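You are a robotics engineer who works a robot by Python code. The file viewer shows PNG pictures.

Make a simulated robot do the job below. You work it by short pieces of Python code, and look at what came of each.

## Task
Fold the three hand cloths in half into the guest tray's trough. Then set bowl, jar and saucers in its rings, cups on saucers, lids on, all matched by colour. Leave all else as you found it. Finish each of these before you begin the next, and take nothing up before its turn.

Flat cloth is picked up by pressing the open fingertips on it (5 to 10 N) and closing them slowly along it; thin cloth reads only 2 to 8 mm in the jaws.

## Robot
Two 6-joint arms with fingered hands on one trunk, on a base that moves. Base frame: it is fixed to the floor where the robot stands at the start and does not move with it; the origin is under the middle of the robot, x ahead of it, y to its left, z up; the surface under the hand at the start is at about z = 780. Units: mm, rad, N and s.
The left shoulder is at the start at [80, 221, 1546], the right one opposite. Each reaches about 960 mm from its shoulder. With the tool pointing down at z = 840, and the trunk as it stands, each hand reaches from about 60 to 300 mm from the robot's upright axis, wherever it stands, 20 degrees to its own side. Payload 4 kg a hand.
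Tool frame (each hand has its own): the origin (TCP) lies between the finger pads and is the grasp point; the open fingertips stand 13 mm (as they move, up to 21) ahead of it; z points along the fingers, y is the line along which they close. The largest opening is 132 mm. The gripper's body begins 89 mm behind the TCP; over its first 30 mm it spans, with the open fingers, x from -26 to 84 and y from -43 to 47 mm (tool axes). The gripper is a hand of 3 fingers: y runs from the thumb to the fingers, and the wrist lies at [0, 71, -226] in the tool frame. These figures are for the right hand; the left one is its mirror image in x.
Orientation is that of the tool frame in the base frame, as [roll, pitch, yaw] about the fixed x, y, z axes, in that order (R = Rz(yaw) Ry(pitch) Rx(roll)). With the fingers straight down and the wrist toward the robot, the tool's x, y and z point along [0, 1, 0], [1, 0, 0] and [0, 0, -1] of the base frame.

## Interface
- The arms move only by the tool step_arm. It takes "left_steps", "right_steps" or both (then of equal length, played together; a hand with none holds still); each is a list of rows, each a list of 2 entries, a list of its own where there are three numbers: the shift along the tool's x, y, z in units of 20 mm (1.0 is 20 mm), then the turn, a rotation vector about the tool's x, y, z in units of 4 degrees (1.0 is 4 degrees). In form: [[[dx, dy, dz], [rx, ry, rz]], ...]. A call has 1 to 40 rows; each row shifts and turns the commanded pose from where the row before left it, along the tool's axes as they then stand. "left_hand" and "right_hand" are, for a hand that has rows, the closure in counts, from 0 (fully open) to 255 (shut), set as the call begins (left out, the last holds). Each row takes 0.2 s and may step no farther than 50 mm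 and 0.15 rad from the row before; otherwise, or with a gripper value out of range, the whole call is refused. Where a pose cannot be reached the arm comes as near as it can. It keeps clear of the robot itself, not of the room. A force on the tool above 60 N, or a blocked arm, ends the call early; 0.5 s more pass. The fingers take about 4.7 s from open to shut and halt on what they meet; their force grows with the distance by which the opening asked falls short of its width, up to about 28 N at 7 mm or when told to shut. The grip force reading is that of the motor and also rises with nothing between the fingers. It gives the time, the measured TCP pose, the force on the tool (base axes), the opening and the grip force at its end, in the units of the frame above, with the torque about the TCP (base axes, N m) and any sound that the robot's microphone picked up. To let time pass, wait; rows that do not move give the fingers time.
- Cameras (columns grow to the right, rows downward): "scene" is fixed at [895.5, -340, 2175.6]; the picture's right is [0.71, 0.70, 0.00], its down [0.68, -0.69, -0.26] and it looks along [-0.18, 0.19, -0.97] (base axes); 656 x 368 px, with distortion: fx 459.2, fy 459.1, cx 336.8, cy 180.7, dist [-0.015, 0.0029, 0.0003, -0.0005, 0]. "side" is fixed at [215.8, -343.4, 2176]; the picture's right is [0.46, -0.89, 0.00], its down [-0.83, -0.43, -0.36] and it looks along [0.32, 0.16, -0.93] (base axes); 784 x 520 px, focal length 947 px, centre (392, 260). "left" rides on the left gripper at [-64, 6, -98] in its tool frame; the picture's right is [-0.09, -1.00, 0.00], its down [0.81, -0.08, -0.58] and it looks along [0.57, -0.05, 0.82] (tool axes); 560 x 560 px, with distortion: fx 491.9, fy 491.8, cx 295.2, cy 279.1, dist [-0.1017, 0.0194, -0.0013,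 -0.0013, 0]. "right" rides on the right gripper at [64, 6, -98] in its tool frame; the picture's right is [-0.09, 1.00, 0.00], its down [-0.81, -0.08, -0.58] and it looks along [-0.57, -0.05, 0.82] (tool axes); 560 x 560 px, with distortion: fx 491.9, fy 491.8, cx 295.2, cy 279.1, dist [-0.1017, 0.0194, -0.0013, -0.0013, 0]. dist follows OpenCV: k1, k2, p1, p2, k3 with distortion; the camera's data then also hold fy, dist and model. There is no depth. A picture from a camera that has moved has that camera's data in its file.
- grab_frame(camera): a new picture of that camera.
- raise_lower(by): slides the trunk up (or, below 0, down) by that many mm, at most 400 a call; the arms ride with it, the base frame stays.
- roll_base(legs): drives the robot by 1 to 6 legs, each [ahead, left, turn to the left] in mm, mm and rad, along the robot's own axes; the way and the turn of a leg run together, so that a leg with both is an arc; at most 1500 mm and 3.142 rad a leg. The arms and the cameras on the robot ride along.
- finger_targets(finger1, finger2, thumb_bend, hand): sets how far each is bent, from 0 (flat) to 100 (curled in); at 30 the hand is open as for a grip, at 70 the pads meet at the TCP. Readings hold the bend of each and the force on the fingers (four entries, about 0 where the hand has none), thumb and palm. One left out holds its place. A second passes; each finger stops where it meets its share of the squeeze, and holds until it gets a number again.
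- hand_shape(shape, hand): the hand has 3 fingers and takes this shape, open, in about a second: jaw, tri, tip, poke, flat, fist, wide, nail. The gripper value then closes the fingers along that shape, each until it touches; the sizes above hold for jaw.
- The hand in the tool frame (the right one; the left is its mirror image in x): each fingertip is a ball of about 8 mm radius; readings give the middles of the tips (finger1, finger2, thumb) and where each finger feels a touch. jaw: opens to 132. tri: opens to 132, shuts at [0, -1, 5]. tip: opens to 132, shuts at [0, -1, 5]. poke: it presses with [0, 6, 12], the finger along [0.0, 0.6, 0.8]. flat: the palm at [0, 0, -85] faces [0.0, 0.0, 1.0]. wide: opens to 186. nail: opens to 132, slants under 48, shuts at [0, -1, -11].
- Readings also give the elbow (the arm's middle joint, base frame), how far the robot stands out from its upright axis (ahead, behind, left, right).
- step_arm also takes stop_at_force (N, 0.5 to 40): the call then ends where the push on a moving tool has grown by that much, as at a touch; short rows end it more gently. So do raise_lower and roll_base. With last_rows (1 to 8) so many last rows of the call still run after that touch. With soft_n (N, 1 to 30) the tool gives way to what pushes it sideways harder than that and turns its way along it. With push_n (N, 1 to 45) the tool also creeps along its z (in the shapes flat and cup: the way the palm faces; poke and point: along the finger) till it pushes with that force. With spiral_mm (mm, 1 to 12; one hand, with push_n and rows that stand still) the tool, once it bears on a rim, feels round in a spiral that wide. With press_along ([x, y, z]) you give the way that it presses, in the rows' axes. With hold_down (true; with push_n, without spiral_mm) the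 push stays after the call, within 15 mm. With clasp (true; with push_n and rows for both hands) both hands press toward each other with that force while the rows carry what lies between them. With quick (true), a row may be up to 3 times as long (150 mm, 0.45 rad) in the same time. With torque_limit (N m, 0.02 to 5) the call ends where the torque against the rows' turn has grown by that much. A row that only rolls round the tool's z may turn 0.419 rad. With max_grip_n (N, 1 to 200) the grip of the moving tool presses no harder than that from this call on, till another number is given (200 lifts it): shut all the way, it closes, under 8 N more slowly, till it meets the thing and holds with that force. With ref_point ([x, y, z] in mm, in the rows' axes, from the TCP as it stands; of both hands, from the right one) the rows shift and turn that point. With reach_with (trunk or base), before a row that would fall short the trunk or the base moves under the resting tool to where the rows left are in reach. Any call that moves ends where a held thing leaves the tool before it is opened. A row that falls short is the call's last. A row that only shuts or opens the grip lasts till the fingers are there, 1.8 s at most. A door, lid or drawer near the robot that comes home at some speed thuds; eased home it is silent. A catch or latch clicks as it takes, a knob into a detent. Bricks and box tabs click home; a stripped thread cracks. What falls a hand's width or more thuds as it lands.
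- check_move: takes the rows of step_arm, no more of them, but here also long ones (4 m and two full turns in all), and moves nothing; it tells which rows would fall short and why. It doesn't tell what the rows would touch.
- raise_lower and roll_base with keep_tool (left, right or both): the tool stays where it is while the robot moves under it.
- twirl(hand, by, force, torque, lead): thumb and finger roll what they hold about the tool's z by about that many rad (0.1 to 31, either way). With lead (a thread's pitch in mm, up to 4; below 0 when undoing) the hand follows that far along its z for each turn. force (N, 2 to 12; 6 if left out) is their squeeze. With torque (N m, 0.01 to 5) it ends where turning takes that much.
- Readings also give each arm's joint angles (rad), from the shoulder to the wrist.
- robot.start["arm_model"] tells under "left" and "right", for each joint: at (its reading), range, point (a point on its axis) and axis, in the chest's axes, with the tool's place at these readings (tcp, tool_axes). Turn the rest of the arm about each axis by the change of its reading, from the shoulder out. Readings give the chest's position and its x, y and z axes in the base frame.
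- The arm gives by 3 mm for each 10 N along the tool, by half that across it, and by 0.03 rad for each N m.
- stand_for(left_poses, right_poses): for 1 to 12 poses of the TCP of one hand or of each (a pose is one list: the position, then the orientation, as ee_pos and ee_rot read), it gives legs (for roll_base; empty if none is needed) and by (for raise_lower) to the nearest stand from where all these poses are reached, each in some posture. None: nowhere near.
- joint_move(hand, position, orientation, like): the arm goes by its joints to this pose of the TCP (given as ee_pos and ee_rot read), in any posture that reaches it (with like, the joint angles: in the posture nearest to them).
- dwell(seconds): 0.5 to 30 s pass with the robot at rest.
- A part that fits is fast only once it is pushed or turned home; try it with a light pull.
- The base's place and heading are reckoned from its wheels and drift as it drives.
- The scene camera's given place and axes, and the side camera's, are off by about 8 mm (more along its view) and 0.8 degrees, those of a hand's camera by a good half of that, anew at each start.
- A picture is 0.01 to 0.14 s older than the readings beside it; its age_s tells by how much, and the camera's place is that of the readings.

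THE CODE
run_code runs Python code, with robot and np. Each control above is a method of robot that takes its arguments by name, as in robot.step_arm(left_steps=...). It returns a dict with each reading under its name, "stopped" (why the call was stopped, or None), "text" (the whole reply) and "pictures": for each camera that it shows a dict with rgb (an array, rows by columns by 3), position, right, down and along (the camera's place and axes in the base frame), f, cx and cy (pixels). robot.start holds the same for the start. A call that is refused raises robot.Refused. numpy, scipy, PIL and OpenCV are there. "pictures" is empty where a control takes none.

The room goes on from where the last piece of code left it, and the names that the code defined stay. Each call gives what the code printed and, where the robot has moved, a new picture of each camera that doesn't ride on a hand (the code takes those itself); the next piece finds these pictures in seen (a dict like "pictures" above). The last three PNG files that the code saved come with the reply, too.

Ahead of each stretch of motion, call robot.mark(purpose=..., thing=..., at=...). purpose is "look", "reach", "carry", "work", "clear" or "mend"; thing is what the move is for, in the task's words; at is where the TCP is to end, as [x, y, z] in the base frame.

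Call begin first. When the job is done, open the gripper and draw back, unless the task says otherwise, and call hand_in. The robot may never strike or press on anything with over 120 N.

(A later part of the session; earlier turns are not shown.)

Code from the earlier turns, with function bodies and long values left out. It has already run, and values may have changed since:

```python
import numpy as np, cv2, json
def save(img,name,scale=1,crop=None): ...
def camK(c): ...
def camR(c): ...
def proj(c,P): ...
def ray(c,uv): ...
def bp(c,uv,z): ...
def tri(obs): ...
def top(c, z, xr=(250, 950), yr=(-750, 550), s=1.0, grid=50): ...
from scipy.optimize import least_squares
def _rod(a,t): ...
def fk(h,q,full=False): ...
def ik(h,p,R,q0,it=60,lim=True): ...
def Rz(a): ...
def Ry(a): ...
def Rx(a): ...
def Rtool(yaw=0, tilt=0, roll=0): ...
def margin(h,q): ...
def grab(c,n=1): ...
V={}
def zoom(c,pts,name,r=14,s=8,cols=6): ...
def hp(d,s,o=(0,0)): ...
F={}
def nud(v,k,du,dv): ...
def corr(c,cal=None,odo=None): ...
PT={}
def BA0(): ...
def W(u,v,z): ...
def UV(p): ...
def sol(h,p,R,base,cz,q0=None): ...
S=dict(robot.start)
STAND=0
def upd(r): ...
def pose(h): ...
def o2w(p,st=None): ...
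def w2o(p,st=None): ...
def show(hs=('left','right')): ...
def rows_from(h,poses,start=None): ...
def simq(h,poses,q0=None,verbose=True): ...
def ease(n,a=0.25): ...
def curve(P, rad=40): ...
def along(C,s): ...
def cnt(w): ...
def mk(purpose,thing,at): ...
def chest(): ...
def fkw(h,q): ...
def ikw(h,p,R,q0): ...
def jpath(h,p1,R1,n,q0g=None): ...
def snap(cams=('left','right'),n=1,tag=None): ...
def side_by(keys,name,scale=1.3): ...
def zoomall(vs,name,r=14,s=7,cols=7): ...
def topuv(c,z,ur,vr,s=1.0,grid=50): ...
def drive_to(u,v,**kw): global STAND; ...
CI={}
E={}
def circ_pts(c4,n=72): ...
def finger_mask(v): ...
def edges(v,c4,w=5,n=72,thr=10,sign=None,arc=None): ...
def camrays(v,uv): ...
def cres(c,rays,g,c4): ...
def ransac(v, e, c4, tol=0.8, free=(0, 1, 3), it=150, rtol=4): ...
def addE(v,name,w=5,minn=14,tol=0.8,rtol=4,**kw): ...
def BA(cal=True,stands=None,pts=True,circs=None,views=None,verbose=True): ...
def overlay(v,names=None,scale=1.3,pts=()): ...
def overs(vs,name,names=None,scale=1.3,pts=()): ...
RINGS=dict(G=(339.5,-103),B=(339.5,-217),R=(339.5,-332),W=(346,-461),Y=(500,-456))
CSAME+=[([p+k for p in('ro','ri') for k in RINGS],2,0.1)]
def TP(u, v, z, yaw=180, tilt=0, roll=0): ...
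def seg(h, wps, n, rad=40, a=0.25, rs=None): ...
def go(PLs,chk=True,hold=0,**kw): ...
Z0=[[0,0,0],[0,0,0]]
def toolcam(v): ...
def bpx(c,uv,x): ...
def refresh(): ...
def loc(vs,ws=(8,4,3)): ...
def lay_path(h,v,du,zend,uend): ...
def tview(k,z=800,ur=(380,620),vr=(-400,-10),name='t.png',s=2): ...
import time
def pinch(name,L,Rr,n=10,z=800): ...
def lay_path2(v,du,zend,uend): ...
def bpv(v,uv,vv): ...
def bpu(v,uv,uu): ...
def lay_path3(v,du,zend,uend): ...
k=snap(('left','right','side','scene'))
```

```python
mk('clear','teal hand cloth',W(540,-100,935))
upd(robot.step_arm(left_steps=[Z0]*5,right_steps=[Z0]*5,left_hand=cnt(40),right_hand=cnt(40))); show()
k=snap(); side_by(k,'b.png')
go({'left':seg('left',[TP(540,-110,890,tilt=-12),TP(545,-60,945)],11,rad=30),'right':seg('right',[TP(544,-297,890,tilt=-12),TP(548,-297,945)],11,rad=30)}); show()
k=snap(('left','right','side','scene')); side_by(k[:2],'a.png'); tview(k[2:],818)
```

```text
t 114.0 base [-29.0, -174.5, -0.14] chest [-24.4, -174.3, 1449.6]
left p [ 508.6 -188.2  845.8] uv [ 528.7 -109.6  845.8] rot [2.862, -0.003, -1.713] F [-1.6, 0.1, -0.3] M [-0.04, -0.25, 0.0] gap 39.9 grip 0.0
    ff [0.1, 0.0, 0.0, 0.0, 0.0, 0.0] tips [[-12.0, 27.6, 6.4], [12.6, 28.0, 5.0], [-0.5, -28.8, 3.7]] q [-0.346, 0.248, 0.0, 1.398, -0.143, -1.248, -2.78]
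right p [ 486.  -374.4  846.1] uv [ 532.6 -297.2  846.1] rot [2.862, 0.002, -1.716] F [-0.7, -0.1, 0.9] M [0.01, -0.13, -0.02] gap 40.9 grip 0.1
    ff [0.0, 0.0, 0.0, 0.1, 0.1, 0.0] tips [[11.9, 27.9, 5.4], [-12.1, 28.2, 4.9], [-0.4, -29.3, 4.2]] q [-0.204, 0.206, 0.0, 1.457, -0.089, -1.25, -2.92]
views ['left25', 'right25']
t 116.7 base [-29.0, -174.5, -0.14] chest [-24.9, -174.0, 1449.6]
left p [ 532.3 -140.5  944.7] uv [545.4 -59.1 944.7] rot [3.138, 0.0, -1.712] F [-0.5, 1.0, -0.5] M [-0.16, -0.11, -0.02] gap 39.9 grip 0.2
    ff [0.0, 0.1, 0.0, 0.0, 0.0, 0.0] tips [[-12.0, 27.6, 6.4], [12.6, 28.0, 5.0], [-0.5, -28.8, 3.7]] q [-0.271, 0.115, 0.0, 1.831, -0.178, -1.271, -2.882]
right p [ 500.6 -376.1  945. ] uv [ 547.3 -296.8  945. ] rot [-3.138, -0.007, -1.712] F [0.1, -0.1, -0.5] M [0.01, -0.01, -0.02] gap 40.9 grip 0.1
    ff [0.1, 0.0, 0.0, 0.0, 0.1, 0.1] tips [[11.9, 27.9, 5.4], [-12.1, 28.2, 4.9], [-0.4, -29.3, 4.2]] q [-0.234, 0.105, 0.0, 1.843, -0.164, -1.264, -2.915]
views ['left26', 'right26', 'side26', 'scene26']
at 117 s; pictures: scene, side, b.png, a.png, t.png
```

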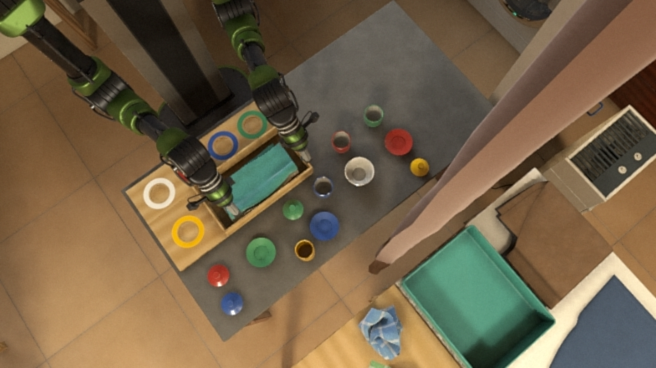

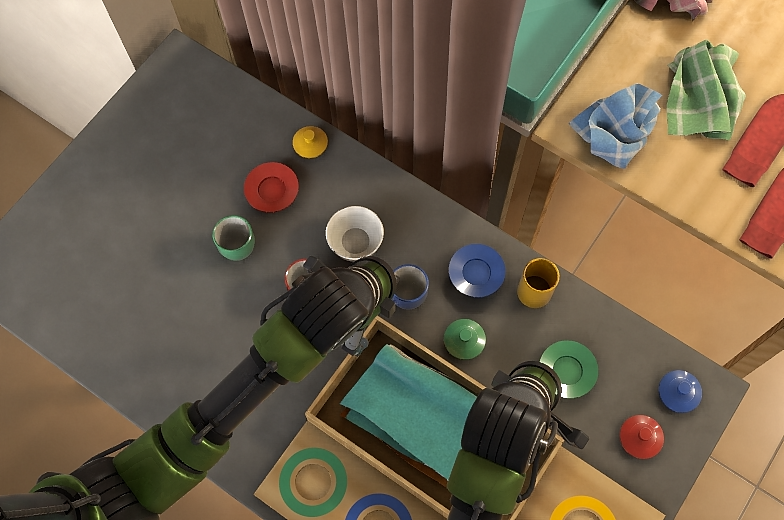

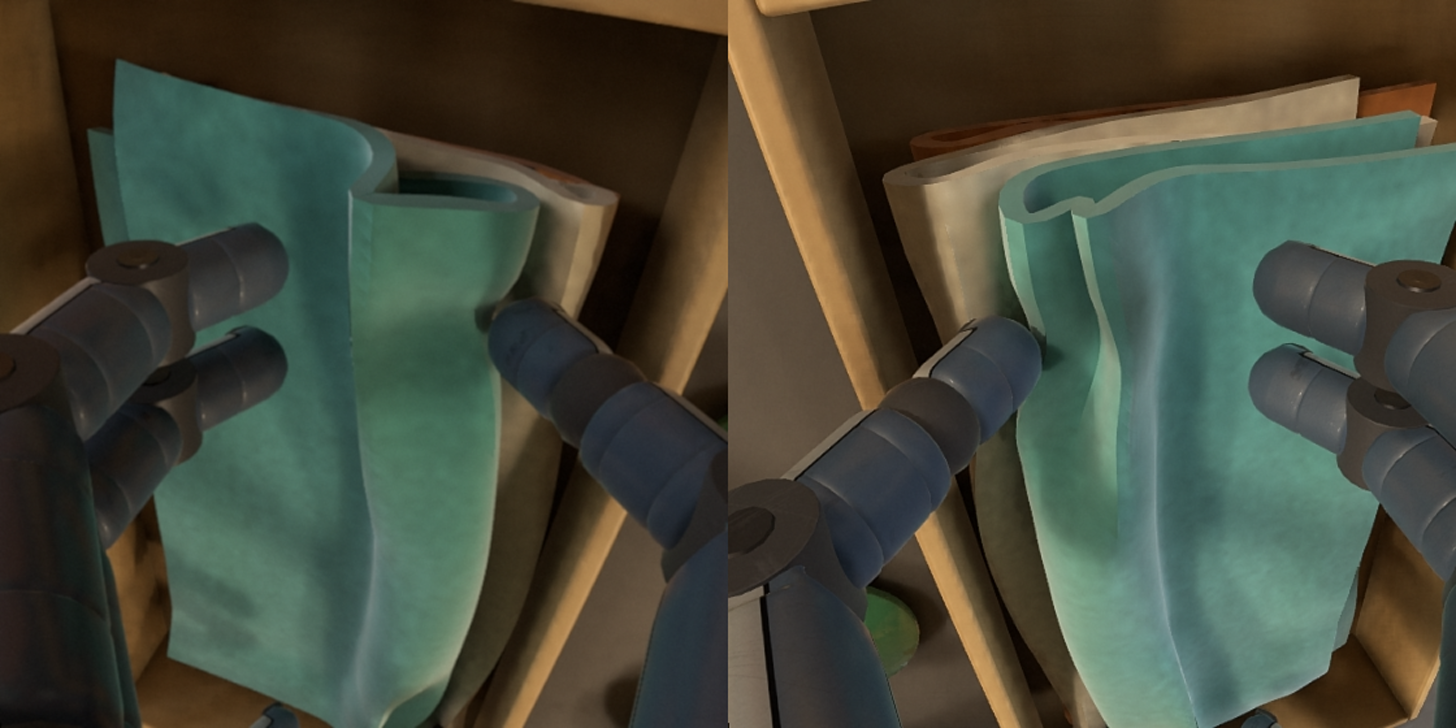

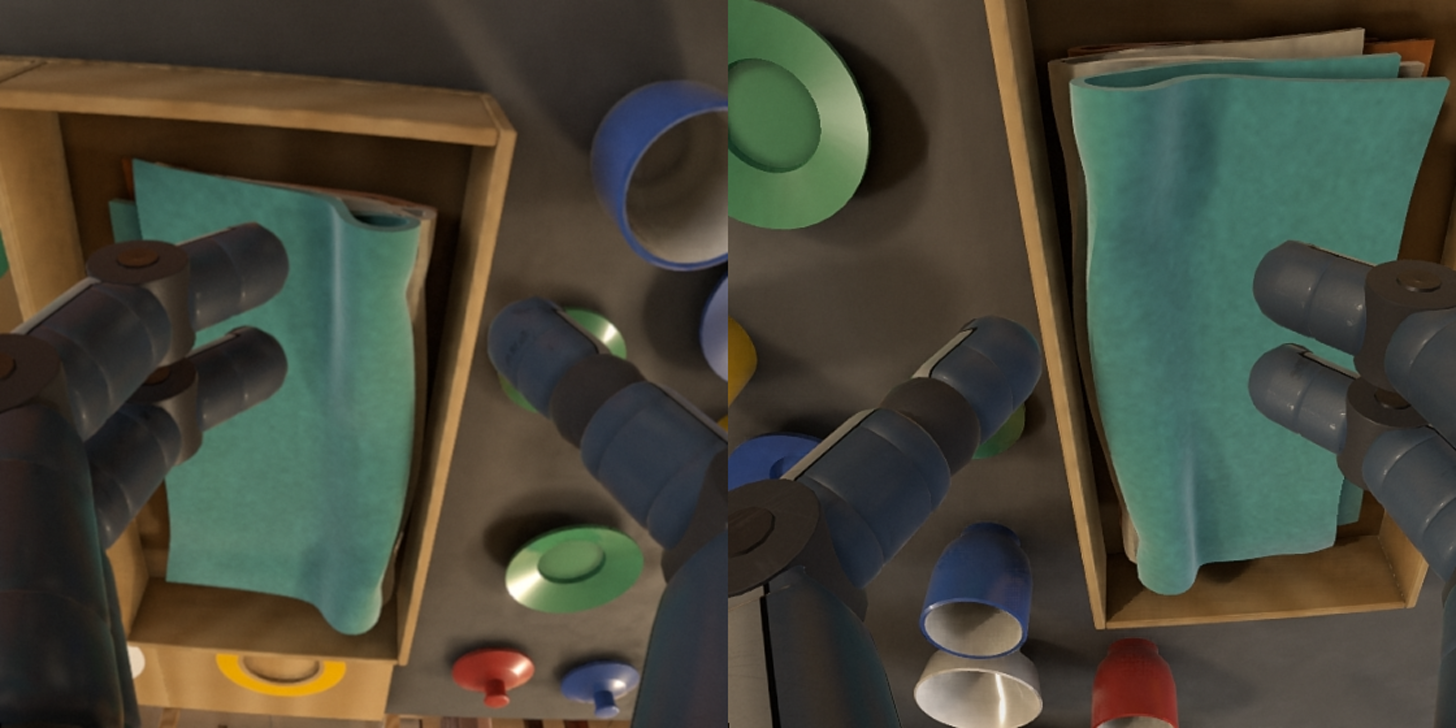

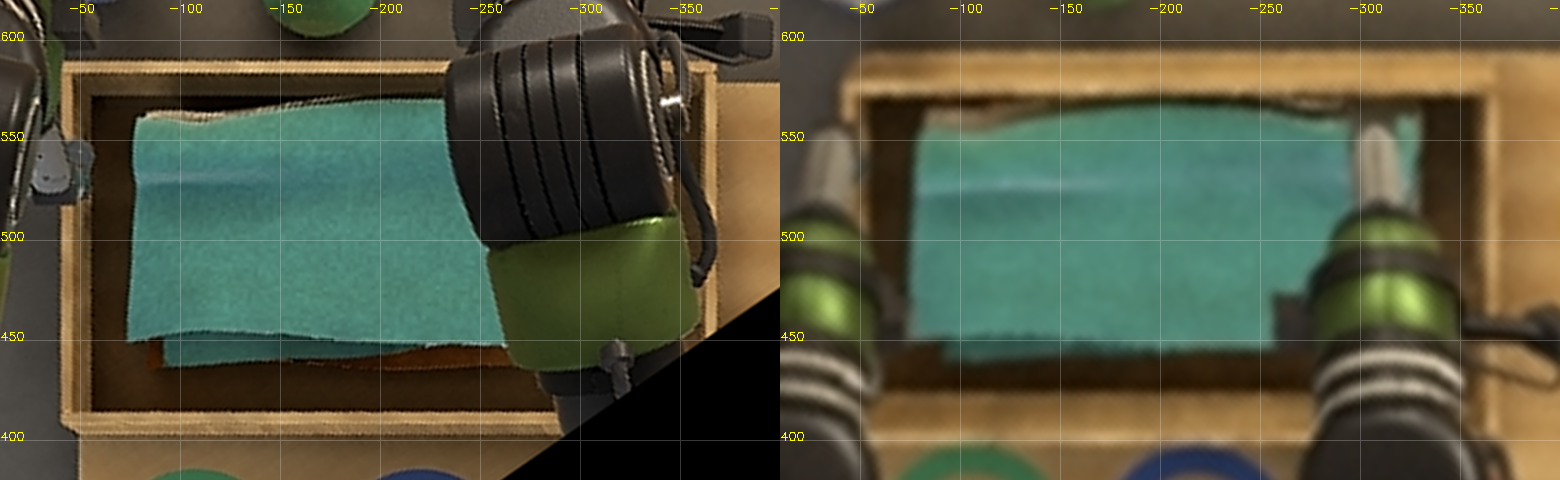

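```python
print('teal loop top',UV(tri([(corr(V['left26']),np.array([378,229])/1.3),(corr(V['right26']),np.array([1168-728,596])/1.3)])[0]))
init=dict(bowl=(677.6,63,822,45),jar=(766.6,-213,862,26.5),cupR=(573,76.5,848,28),cupG=(565.6,209,848,28),cupB=(651,-57,848,28),
 sauR=(674,227,797,44),sauB=(742,-121.5,797,44),sauG=(688,-319,797,44),lidR=(663.5,-458.5,788,31.5),lidB=(754.5,-472,788,31.5),lidG=(641,-166,788,31.5),lidY=(777.5,226,788,29))
for k,(u,v,z,r) in init.items(): CI[k]=np.r_[W(u,v,z),r]
VW={'side12':list(init),'scene12':list(init),'side2':list(init),'scene2':list(init)}
for it,w in enumerate((3,2)):
    for v,ks in VW.items(): n_=[addE(v,k,w=w if v[:2]=='si' else 2,thr=6,tol=0.6) for k in ks]
    BA(cal=False,stands=[],pts=False,circs=list(init),views=list(VW),verbose=False)
for k in init: print(k,UV(CI[k][:3]),CI[k][3].round(1),[len(E[v][k][0]) if k in E[v] else 0 for v in VW])
save(overlay('side12',list(init),3)[300:1450,550:2200],'a.png')
overs(['left1','right1'],'b.png',list(init)); overs(['right0','left20'],'c.png',list(init))
```

```text
teal loop top [543.9 -79.4 842.4]
bowl [678.1  63.  822.7] 44.9 [70, 72, 71, 72]
jar [ 766.9 -213.3  860.9] 23.8 [72, 49, 72, 49]
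cupR [569.9  76.  846.9] 26.9 [61, 56, 57, 57]
cupG [563.9 209.4 847.4] 27.3 [53, 58, 52, 58]
cupB [650.3 -56.2 847. ] 26.8 [56, 59, 59, 61]
sauR [674.6 226.6 797.3] 44.0 [72, 72, 72, 72]
sauB [ 741.9 -122.3  797.3] 43.8 [72, 72, 72, 72]
sauG [ 687.8 -319.3  796.9] 43.8 [72, 72, 72, 72]
lidR [ 664.1 -459.3  787.8] 31.8 [72, 72, 72, 72]
lidB [ 755.3 -473.   788.7] 31.7 [72, 72, 72, 72]
lidG [ 641.3 -166.1  788.4] 31.7 [72, 64, 72, 64]
lidY [778.2 226.6 789.1] 29.1 [72, 72, 72, 72]
at 117 s; pictures: a.png, b.png, c.png
```

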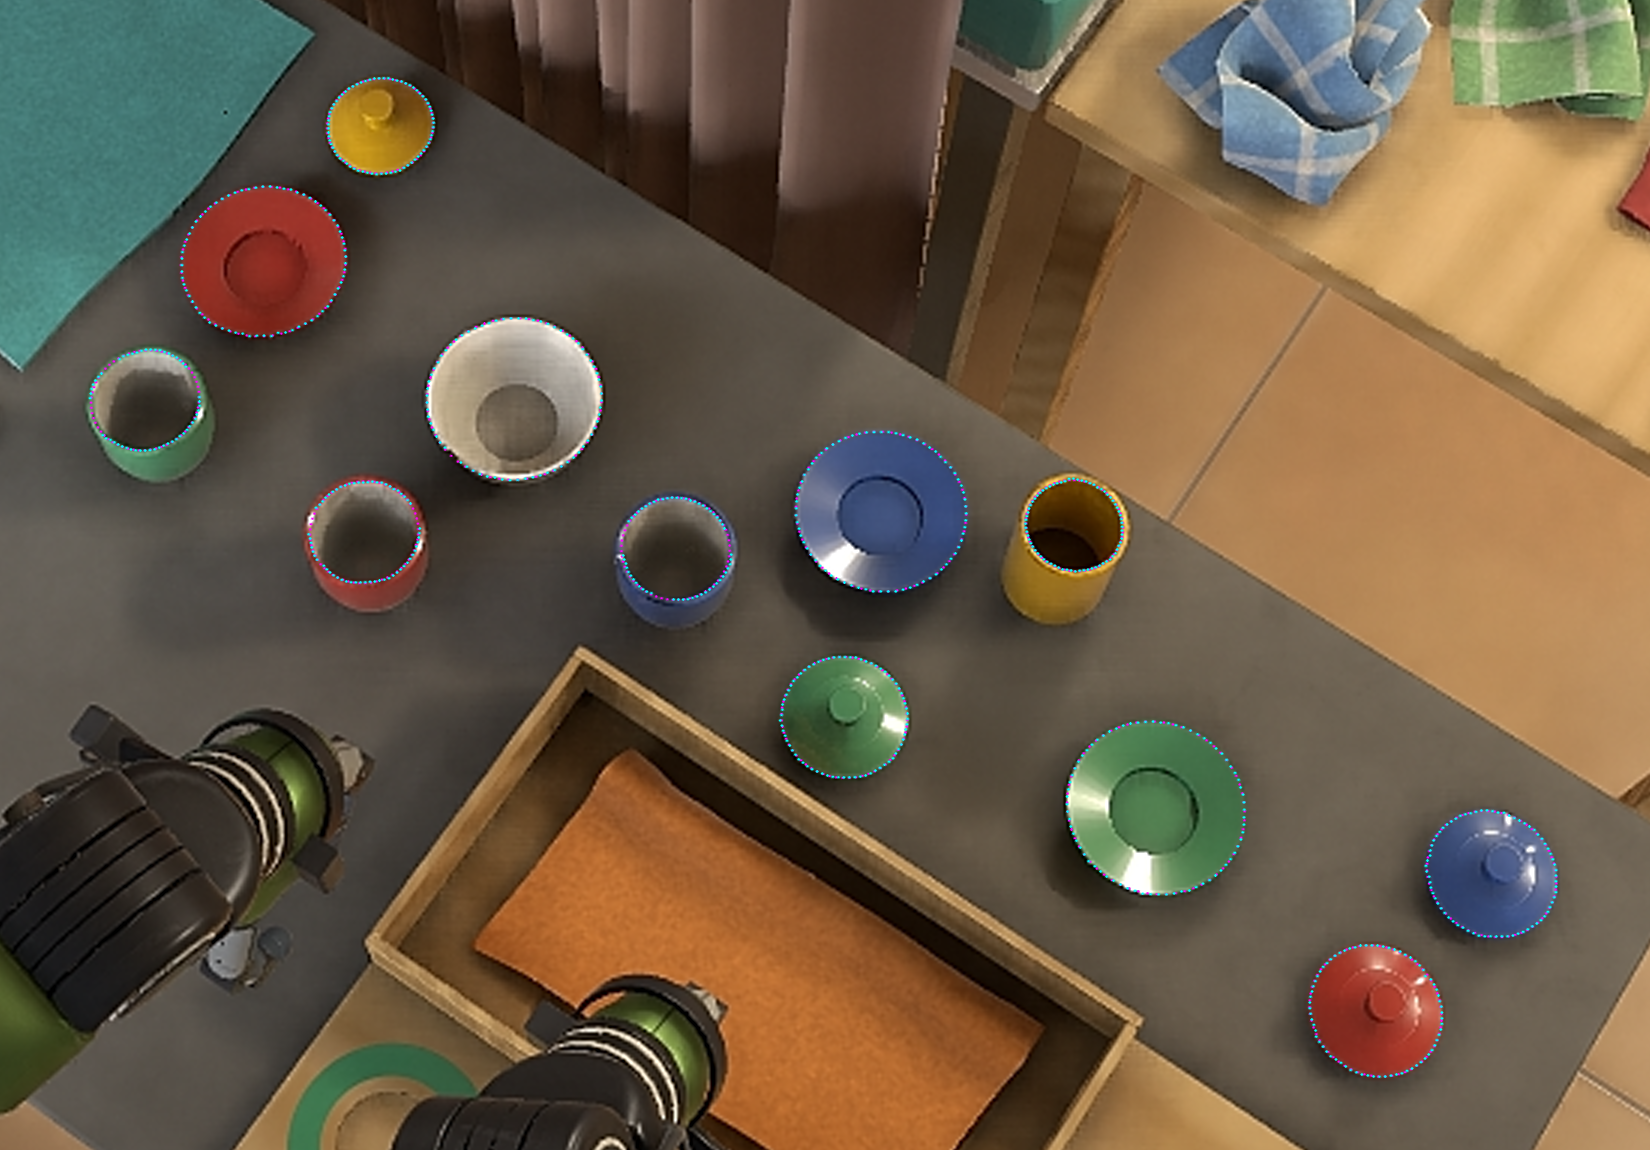

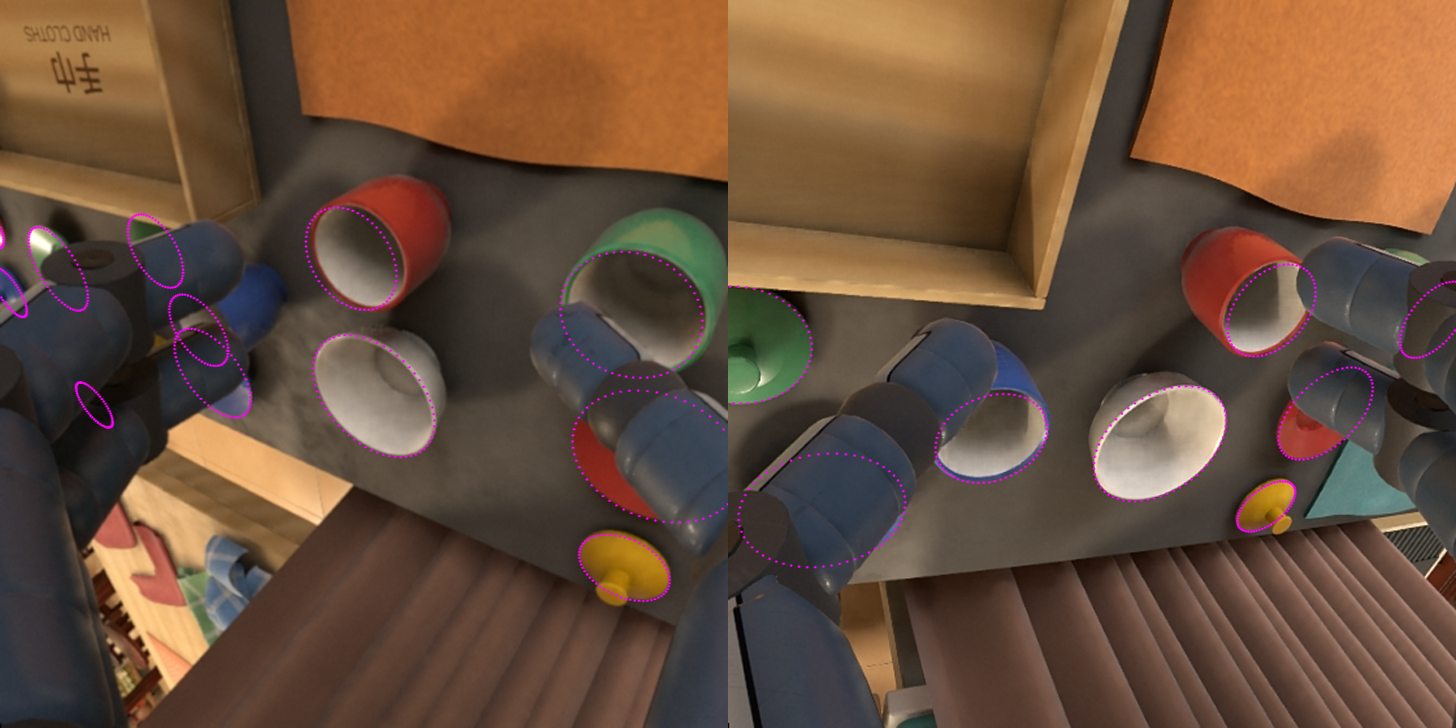

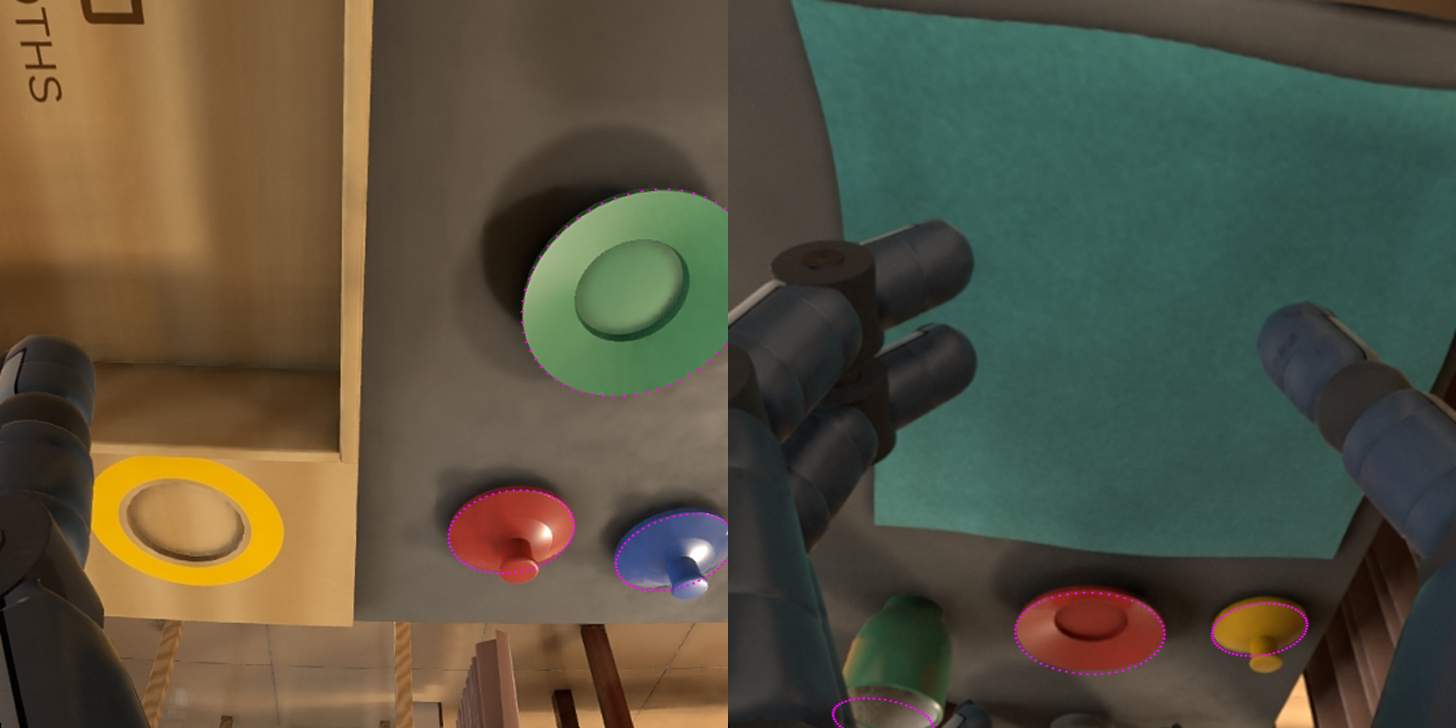

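```python
for k in('cupR','cupG','cupB'): CI[k][2]=843.5; CI[k][3]=26
CI['bowl'][2]=821
CSAME+=[(['cupR','cupG','cupB'],2,0.1),(['cupR','cupG','cupB'],3,0.1),(['sauR','sauG','sauB'],2,0.1),(['sauR','sauG','sauB'],3,0.1),(['lidR','lidG','lidB'],2,0.1),(['lidR','lidG','lidB'],3,0.1)]
HV={'left1':['bowl','cupR','cupG','lidY'],'right1':['bowl','cupR','cupB','lidG','lidY'],'right0':['sauG','lidR','lidB'],'left19':['sauG','cupB','lidG'],'right19':['lidG','cupR'],'left20':['sauR','lidY'],'left26':['sauG','cupB','lidR','lidB'],'right26':['sauG','cupB'],'right2':['cupR'],'right3':['cupR'],'left2':['lidG']}
for v in('side2','scene2'):
    for k in init: E[v].pop(k,None)
for v in('side12','scene12'):
    for k in('cupR','cupG','cupB','bowl'): E[v].pop(k,None)
for w in(5,3,2):
    for v,ks in HV.items(): n_=[addE(v,k,w=w,thr=6,tol=0.7,minn=22,rtol=2.5) for k in ks]
    BA(verbose=(w==2))
for k in init: print(k,UV(CI[k][:3]),CI[k][3].round(1),[(v,len(E[v][k][0])) for v in E if k in E[v]])
for k in RINGS: print(k,UV(CI['ro'+k][:3]))
overs(['left1','right1'],'a.png',list(init)); overs(['left26','right26'],'b.png',list(init))
def crop(v,P,r,s=3):
    u=proj(corr(V[v]),P)[0]; M=np.array([[s,0,r*s-u[0]*s],[0,s,r*s-u[1]*s]]); return cv2.warpAffine(V[v]['rgb'],M,(2*r*s,2*r*s),flags=cv2.INTER_CUBIC)
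f=lambda k,z:np.r_[CI[k][:2],z]
save(np.vstack([np.hstack([crop('right19',f('cupR',815),70),crop('right19',f('bowl',805),70),crop('right26',f('cupB',815),70)]),np.hstack([crop('left20',f('sauR',790),70),crop('left26',f('sauG',790),70),crop('left26',f('lidR',795),70)])])[::-1,::-1],'c.png')
```

```text
cost 167.4 n 6749
scene [2.6 5.3 0.4] [0.74, 0.18, -0.31]
side [ 1.6 -0.7  1.2] [0.21, 0.5, -0.18]
left [-0.3  0.1 -6.4] [0.01, 0.13, 0.01]
right [-6.9 -4.5 -1.3] [-0.18, -0.27, 0.22]
odo 1 [-0.4 -0.1] 0.12
odo 2 [1.4 2.4] 0.1
odo 3 [ 1.8 -3.3] 0.17
odo 4 [ 5.3 -0.2] 0.28
odo 5 [-1.1 -3.3] 0.09
odo 6 [0.3 4.7] 0.38
bowl [678.   63.7 822.4] 44.8 [('left1', 72), ('right1', 72)]
jar [ 769.  -212.7  857. ] 23.5 [('side12', 72), ('scene12', 49)]
cupR [570.8  77.4 842.3] 26.8 [('left1', 69), ('right1', 57), ('right19', 71), ('right2', 45), ('right3', 49)]
cupG [565.1 210.7 842.3] 26.8 [('left1', 46)]
cupB [651.9 -55.2 842.3] 26.8 [('right1', 57), ('left19', 35), ('left26', 42), ('right26', 71)]
sauR [674.4 227.4 796.9] 43.9 [('side12', 72), ('scene12', 72), ('left20', 72)]
sauB [ 742.4 -121.9  796.9] 43.8 [('side12', 72), ('scene12', 72)]
sauG [ 688.7 -319.4  796.9] 43.8 [('right0', 54), ('side12', 72), ('scene12', 72), ('left19', 72), ('left26', 72), ('right26', 38)]
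lidR [ 664.8 -459.3  788.6] 31.8 [('right0', 59), ('side12', 72), ('scene12', 72), ('left26', 62)]
lidB [ 756.3 -473.   788.6] 31.8 [('right0', 49), ('side12', 72), ('scene12', 72), ('left26', 64)]
lidG [ 641.7 -165.9  788.7] 31.8 [('left2', 40), ('side12', 72), ('scene12', 64), ('right1', 34), ('left19', 25), ('right19', 62)]
lidY [778.1 227.1 788.8] 29.2 [('side12', 72), ('scene12', 72), ('left1', 56), ('right1', 49), ('left20', 53)]
G [ 338.9 -104.   792. ]
B [ 338.8 -218.5  792. ]
R [ 338.6 -333.1  792. ]
W [ 345.2 -462.6  792. ]
Y [ 500.3 -456.9  792.1]
at 117 s; pictures: a.png, b.png, c.png
```

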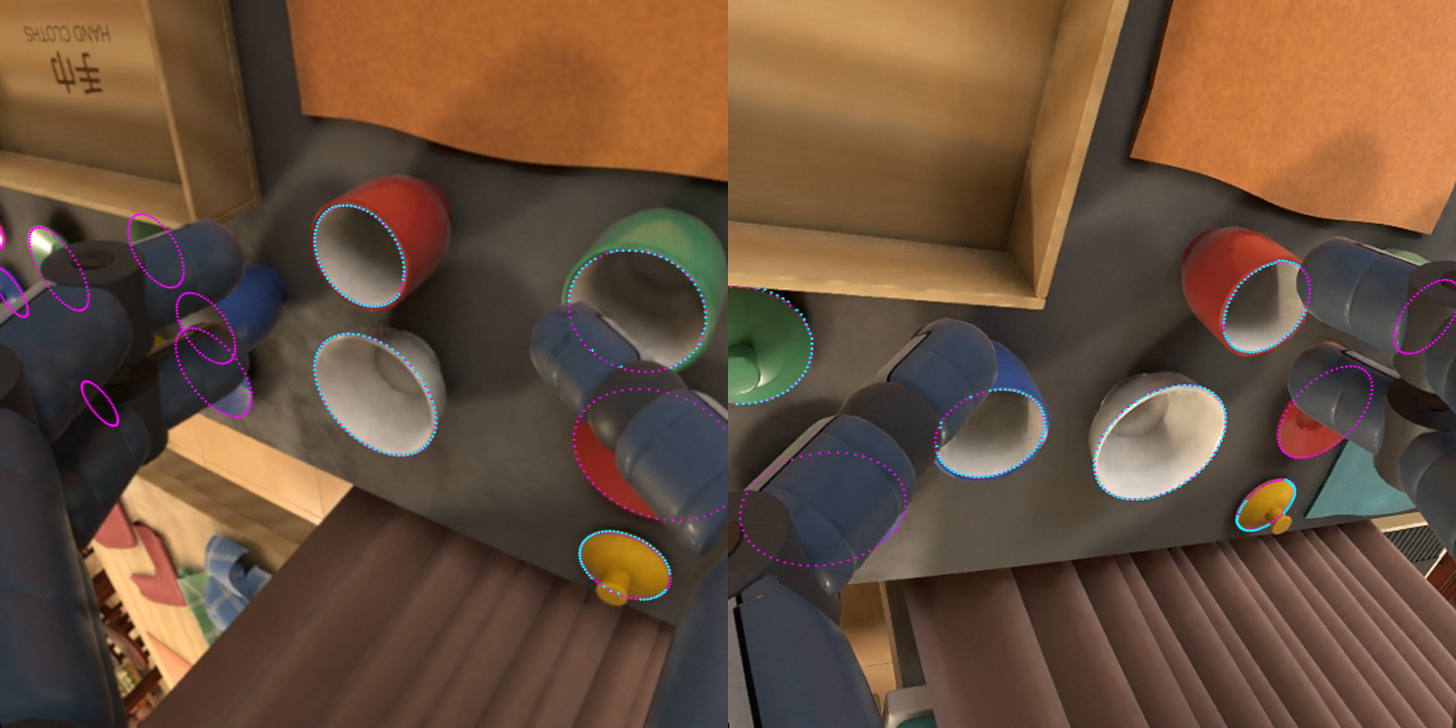

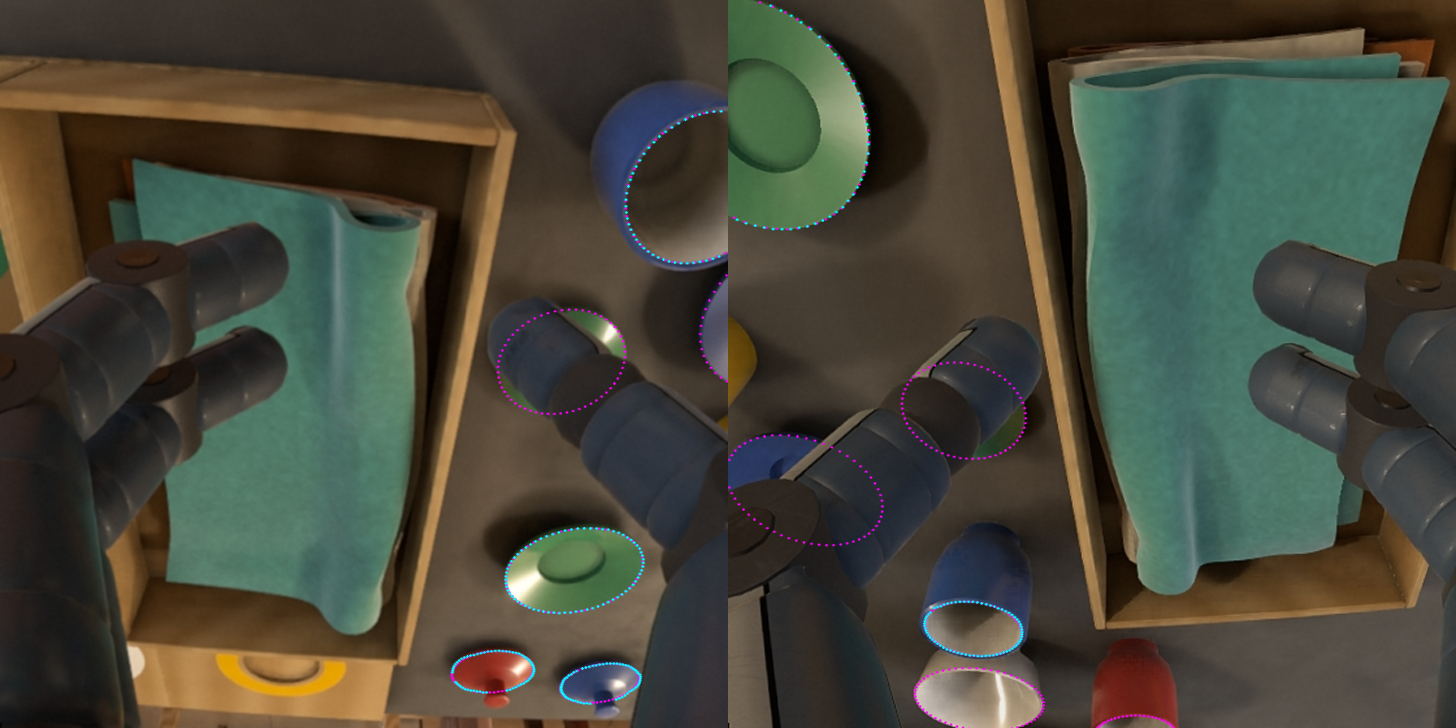

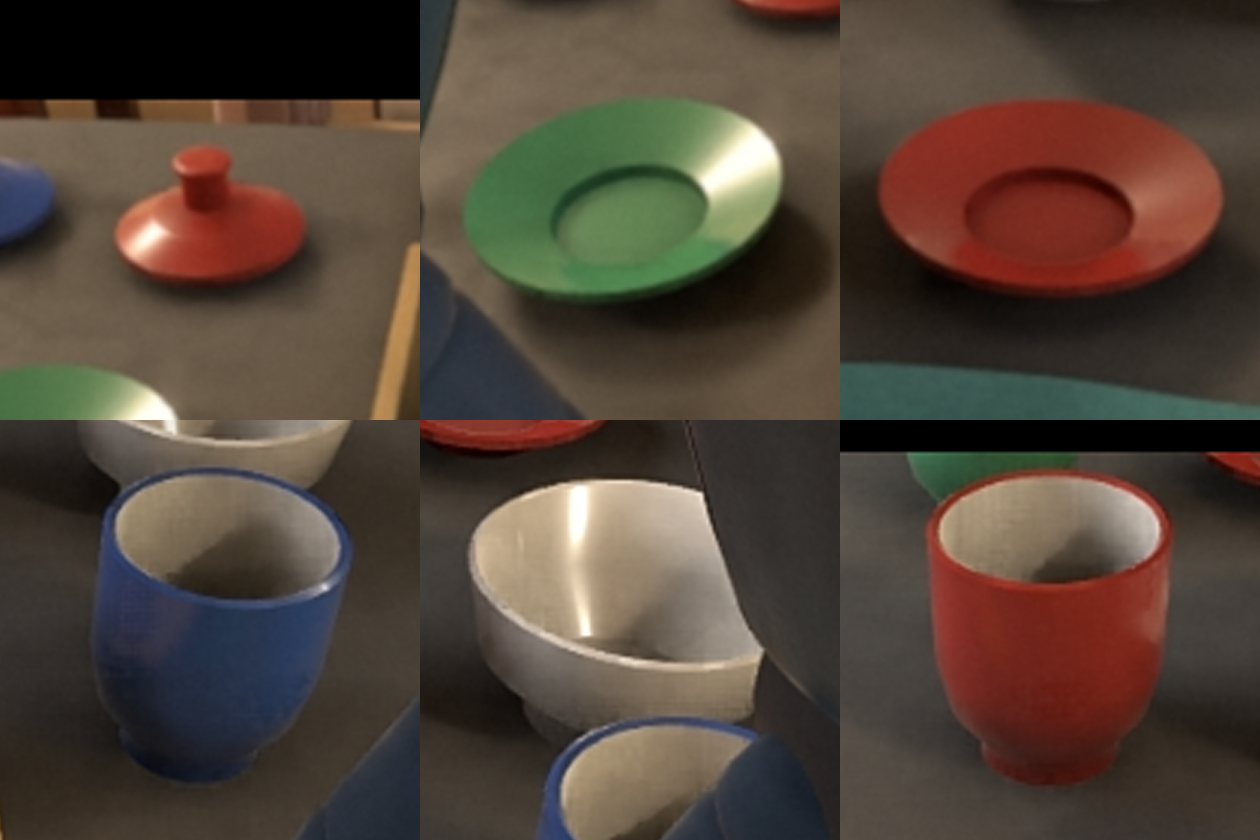

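```python
# recess / well / foot sizes
def fit1(v,c4,w=6,free=(3,),**kw):
    c4=np.array(c4,float)
    for ww in (w,3):
        e=ransac(v,edges(v,c4,ww,**kw),c4,0.8,rtol=5); c=corr(V[v]); rays=camrays(v,e[:,:2]); fr=list(free)
        def f(x):
            d=c4.copy(); d[fr]=x; return cres(c,rays,e[:,2],d)
        s_=least_squares(f,c4[fr],loss='soft_l1',f_scale=0.5); c4[fr]=s_.x
    return c4,len(e),np.std(s_.fun)
for v,k in(('right12','roB'),('right23','roB'),('right9','roB'),('left4','roG'),('right0','roY')):
    c4,n_,sd=fit1(v,np.r_[CI[k][:3],26.5],4,free=(0,1,3),thr=4); print(v,k,c4[:2]-CI[k][:2],c4[3].round(1),n_,round(sd,2))
for v,k in(('right0','sauG'),('left20','sauR'),('left26','sauG')):
    c4,n_,sd=fit1(v,np.r_[CI[k][:2],789,22],6,free=(2,3),thr=4); print(v,k,c4[2:],n_,round(sd,2))
def prof(v,cxy,rz,P,r,s=5):
    c=corr(V[v]); u=proj(c,P)[0]; im=crop(v,P,r,s)
    for rr,z in rz:
        for p in proj(c,circ_pts(np.r_[cxy,z,rr],48)[0]): cv2.circle(im,tuple(int(round(x*16)) for x in (p-u)*s+r*s),12,(0,255,255),-1,cv2.LINE_AA,4)
    return im[::-1,::-1]
save(np.vstack([np.hstack([prof('right19',CI['cupR'][:2],[(19.5,780),(31,812),(29.7,842)],f('cupR',815),65),prof('right0',CI['roY'][:2],[(27.5,792),(27.5,788)],f('roY',792),65)]),
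 np.hstack([prof('right19',CI['bowl'][:2],[(23,780),(42,802)],f('bowl',800),65),prof('right0',CI['lidR'][:2],[(8,812),(7,798)],f('lidR',798),65)])]),'a.png')
```

```text
right12 roB [ 0.3 -0.1] 25.7 71 0.34
right23 roB [-0. -0.] 25.6 57 0.35
right9 roB [0.2 0.1] 25.7 63 0.3
left4 roG [0.4 1.7] 25.4 67 0.22
right0 roY [1.1 0.4] 29.1 59 0.19
right0 sauG [788.9  22.2] 72 0.21
left20 sauR [788.7  22.4] 66 0.32
left26 sauG [788.9  22.3] 68 0.38
at 117 s; pictures: a.png
```

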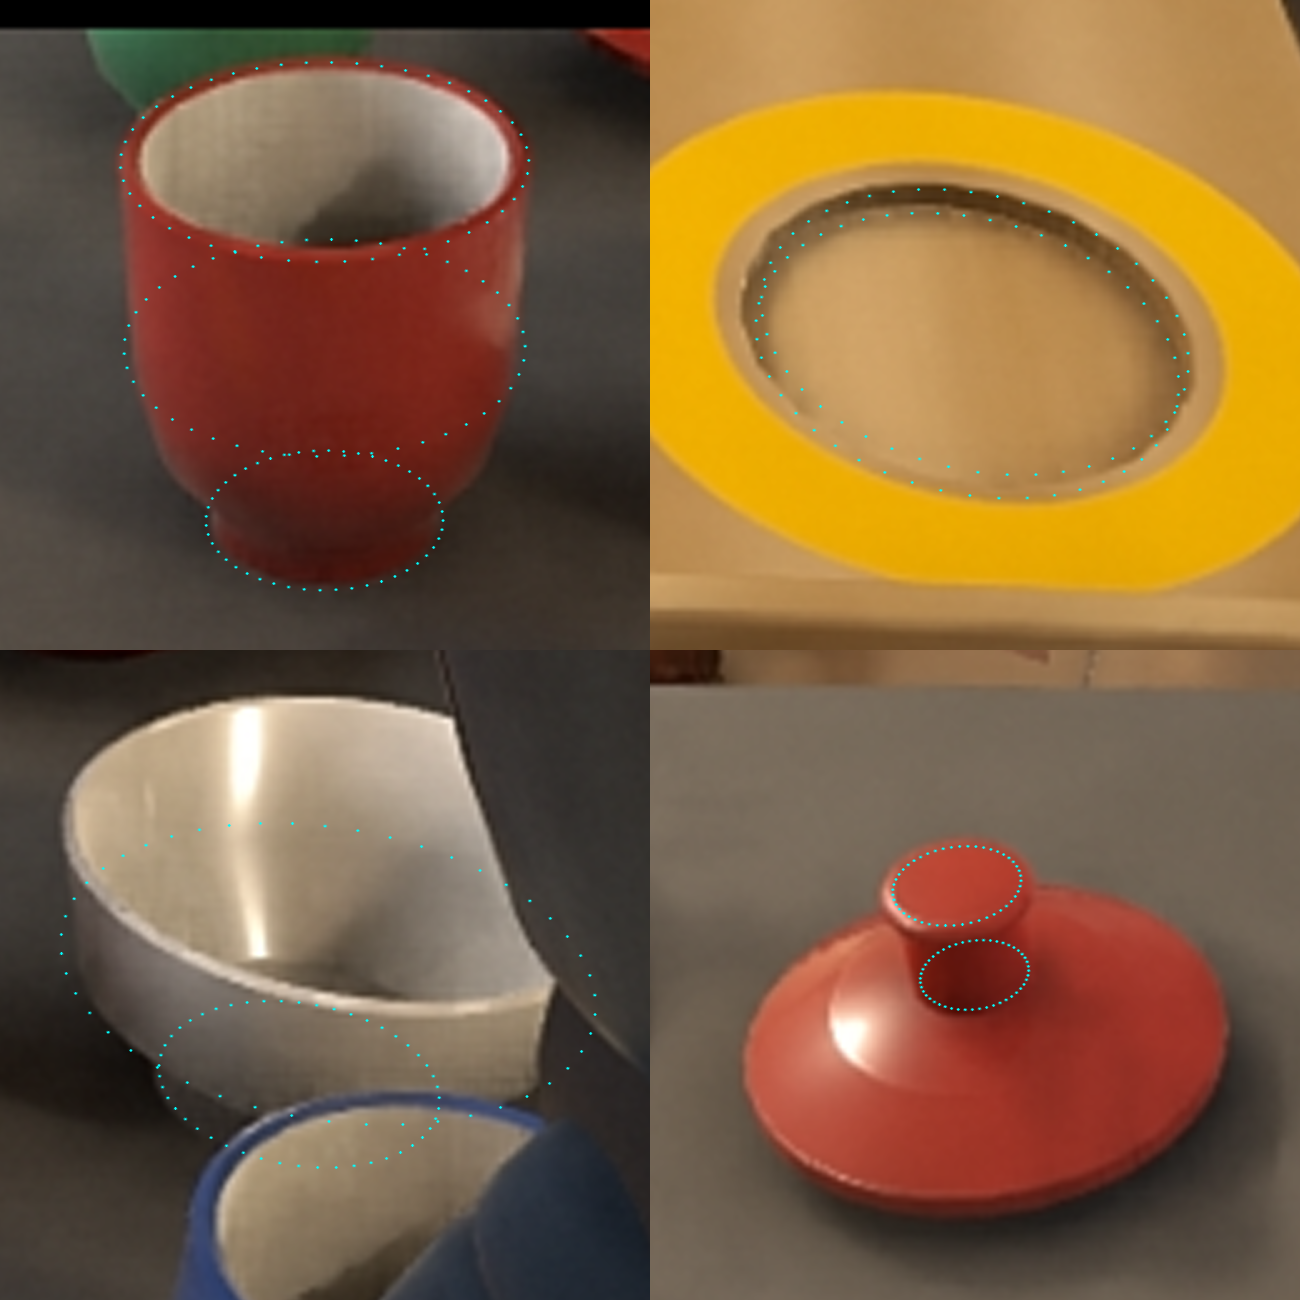

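```python
RAD=dict(bowl=45,jar=27,cup=31,sau=44,lid=32)
OBJ={k:[*UV(CI[k][:3])[:2],RAD[k[:3] if k[:3] in RAD else k],{'bow':823,'jar':858,'cup':843,'sau':797,'lid':799}[k[:3]]] for k in init}
for k in 'RGBY': OBJ['knob'+k]=[*OBJ['lid'+k][:2],9,812]
def hand_spheres(h,w):
    sx=1 if h=='right' else -1; out=[]
    for x,sg,j3,j2 in((0,-1,22+.36*w,44+.19*w),(12,1,25+.36*w,41+.24*w),(-12,1,25+.36*w,41+.24*w)):
        ch=np.array([[x,sg*(w/2+8.5),4.5,8.5],[x,sg*j3,-16,9.5],[x,sg*j2,-43,12],[x,sg*36,-88,13]])
        for a,b in zip(ch[:-1],ch[1:]):
            for t in(0,.33,.66): out.append(a+(b-a)*t)
    out+=[[sx*64,6,-102,22],[sx*45,6,-110,15],[0,0,-120,42],[0,30,-175,45],[0,71,-226,60]]
    return np.array(out,float)
def clear(h,p,R,w,skip=(),extra=None):
    # p,R in table axes
    sp=hand_spheres(h,w); P=p+sp[:,:3]@R.T; r=sp[:,3]; best=(1e9,None)
    if extra is not None: P=np.vstack([P,extra[:,:3]]); r=np.r_[r,extra[:,3]]
    for k,(u,v,rr,zt) in OBJ.items():
        if k in skip: continue
        d=np.hypot(np.maximum(np.hypot(P[:,0]-u,P[:,1]-v)-rr,0),np.maximum(P[:,2]-zt,0))-r
        if d.min()<best[0]: best=(d.min(),k)
    d=np.linalg.norm(np.c_[np.maximum(np.maximum(407-P[:,0],P[:,0]-585.5),0),np.maximum(np.maximum(-366.5-P[:,1],P[:,1]+43.5),0),np.maximum(P[:,2]-840,0)],axis=1)-r
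    if d.min()<best[0]: best=(d.min(),'trough')
    return best
def solT(h,u,v,z,yaw,bu,bv,cz):
    q,e,er=ik(h,np.array([u-bu-5.6,v-bv,z-cz+4.5]),Rtool(yaw),[(-1 if h=='right' else 1)*np.arctan2(v-bv-(221 if h=='left' else -221),u-bu-80),0.4,0,1.3,0,-1,-2.4],it=40)
    return q,(margin(h,q).min() if e<0.5 and er<0.005 else -1)
RG={k:UV(CI['ro'+k][:3])[:2] for k in RINGS}
JOBS=[('bowl','right','W',815,823,102),('jar','right','Y',843,851,68),('sauB','right','B',799,807,100),('sauG','right','G',799,807,100),('sauR','left','R',799,807,100),
 ('cupG','left','G',829,842,76),('cupR','left','R',829,842,76),('cupB','left','B',829,842,76),('lidG','left','G',810,879,30),('lidY','left','Y',810,889,30),('lidR','right','R',810,879,30),('lidB','right','B',810,879,30)]
def survey(bu,bv,cz):
    print('stand',bu,bv,cz)
    for k,h,rg,z0,z1,w in JOBS:
        s_=''
        for (u,v),z in((OBJ[k][:2],z0),(RG[rg],z1)):
            ok=[]
            for yaw in range(90,290,10):
                if min(solT(h,u,v,z,yaw,bu,bv,cz)[1],solT(h,u,v,max(z+50,905),yaw,bu,bv,cz)[1])>0.08: ok.append(yaw)
            s_+='  '+(str((ok[0],ok[-1])) if ok else 'NONE')
        print(' ',k,h,s_)
survey(25,-100,1350)
for k,h,rg,z0,z1,w in JOBS:
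    print(k,[(yaw,int(clear(h,np.array([*OBJ[k][:2],z0]),Rtool(yaw),w,skip=(k,'knob'+k[-1]) if k[:3]=='lid' else (k,))[0])) for yaw in range(120,260,10)])
```

```text
stand 25 -100 1350
  bowl right   (160, 200)  (90, 120)
  jar right   (110, 170)  (90, 140)
  sauB right   (130, 180)  (140, 150)
  sauG right   (90, 160)  (160, 210)
  sauR left   (210, 280)  (130, 200)
  cupG left   (210, 260)  (150, 200)
  cupR left   (190, 250)  (130, 200)
  cupB left   (180, 250)  (140, 190)
  lidG left   (170, 250)  (150, 190)
  lidY left   (200, 250)  (140, 190)
  lidR right   (90, 150)  NONE
  lidB right   (100, 150)  NONE
bowl [(120, 32), (130, 21), (140, 12), (150, 5), (160, 2), (170, 3), (180, 2), (190, 2), (200, 8), (210, 16), (220, 26), (230, 20), (240, 15), (250, 15)]
jar [(120, 33), (130, 33), (140, 34), (150, 35), (160, 38), (170, 41), (180, 46), (190, 52), (200, 55), (210, 53), (220, 51), (230, 46), (240, 41), (250, 38)]
sauB [(120, -2), (130, 3), (140, 4), (150, 3), (160, 4), (170, 9), (180, 11), (190, 8), (200, 9), (210, 9), (220, 9), (230, 12), (240, 17), (250, 6)]
sauG [(120, 48), (130, 40), (140, 33), (150, 28), (160, 26), (170, 25), (180, 26), (190, 25), (200, 26), (210, 28), (220, 33), (230, 31), (240, 32), (250, 36)]
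sauR [(120, 49), (130, 38), (140, 28), (150, 17), (160, 9), (170, 3), (180, 1), (190, 3), (200, 1), (210, 4), (220, 11), (230, 20), (240, 31), (250, 41)]
cupG [(120, 49), (130, 49), (140, 42), (150, 36), (160, 31), (170, 28), (180, 26), (190, 25), (200, 26), (210, 28), (220, 32), (230, 38), (240, 42), (250, 38)]
cupR [(120, 34), (130, 26), (140, 19), (150, 14), (160, 10), (170, 8), (180, 8), (190, 11), (200, 16), (210, 23), (220, 30), (230, 38), (240, 46), (250, 46)]
cupB [(120, 28), (130, 22), (140, 13), (150, 6), (160, 4), (170, 4), (180, 5), (190, 4), (200, 4), (210, 6), (220, 9), (230, 14), (240, 20), (250, 22)]
lidG [(120, 12), (130, 7), (140, 4), (150, 1), (160, 0), (170, 0), (180, 1), (190, 0), (200, 0), (210, 1), (220, 4), (230, 7), (240, 12), (250, 18)]
lidY [(120, 31), (130, 28), (140, 26), (150, 24), (160, 24), (170, 25), (180, 27), (190, 25), (200, 24), (210, 24), (220, 26), (230, 28), (240, 31), (250, 34)]
lidR [(120, 39), (130, 35), (140, 32), (150, 30), (160, 28), (170, 27), (180, 28), (190, 29), (200, 31), (210, 34), (220, 38), (230, 42), (240, 46), (250, 49)]
lidB [(120, 29), (130, 26), (140, 24), (150, 24), (160, 24), (170, 26), (180, 25), (190, 24), (200, 24), (210, 25), (220, 28), (230, 31), (240, 34), (250, 38)]
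at 117 s; pictures: none, as the robot has not moved
```

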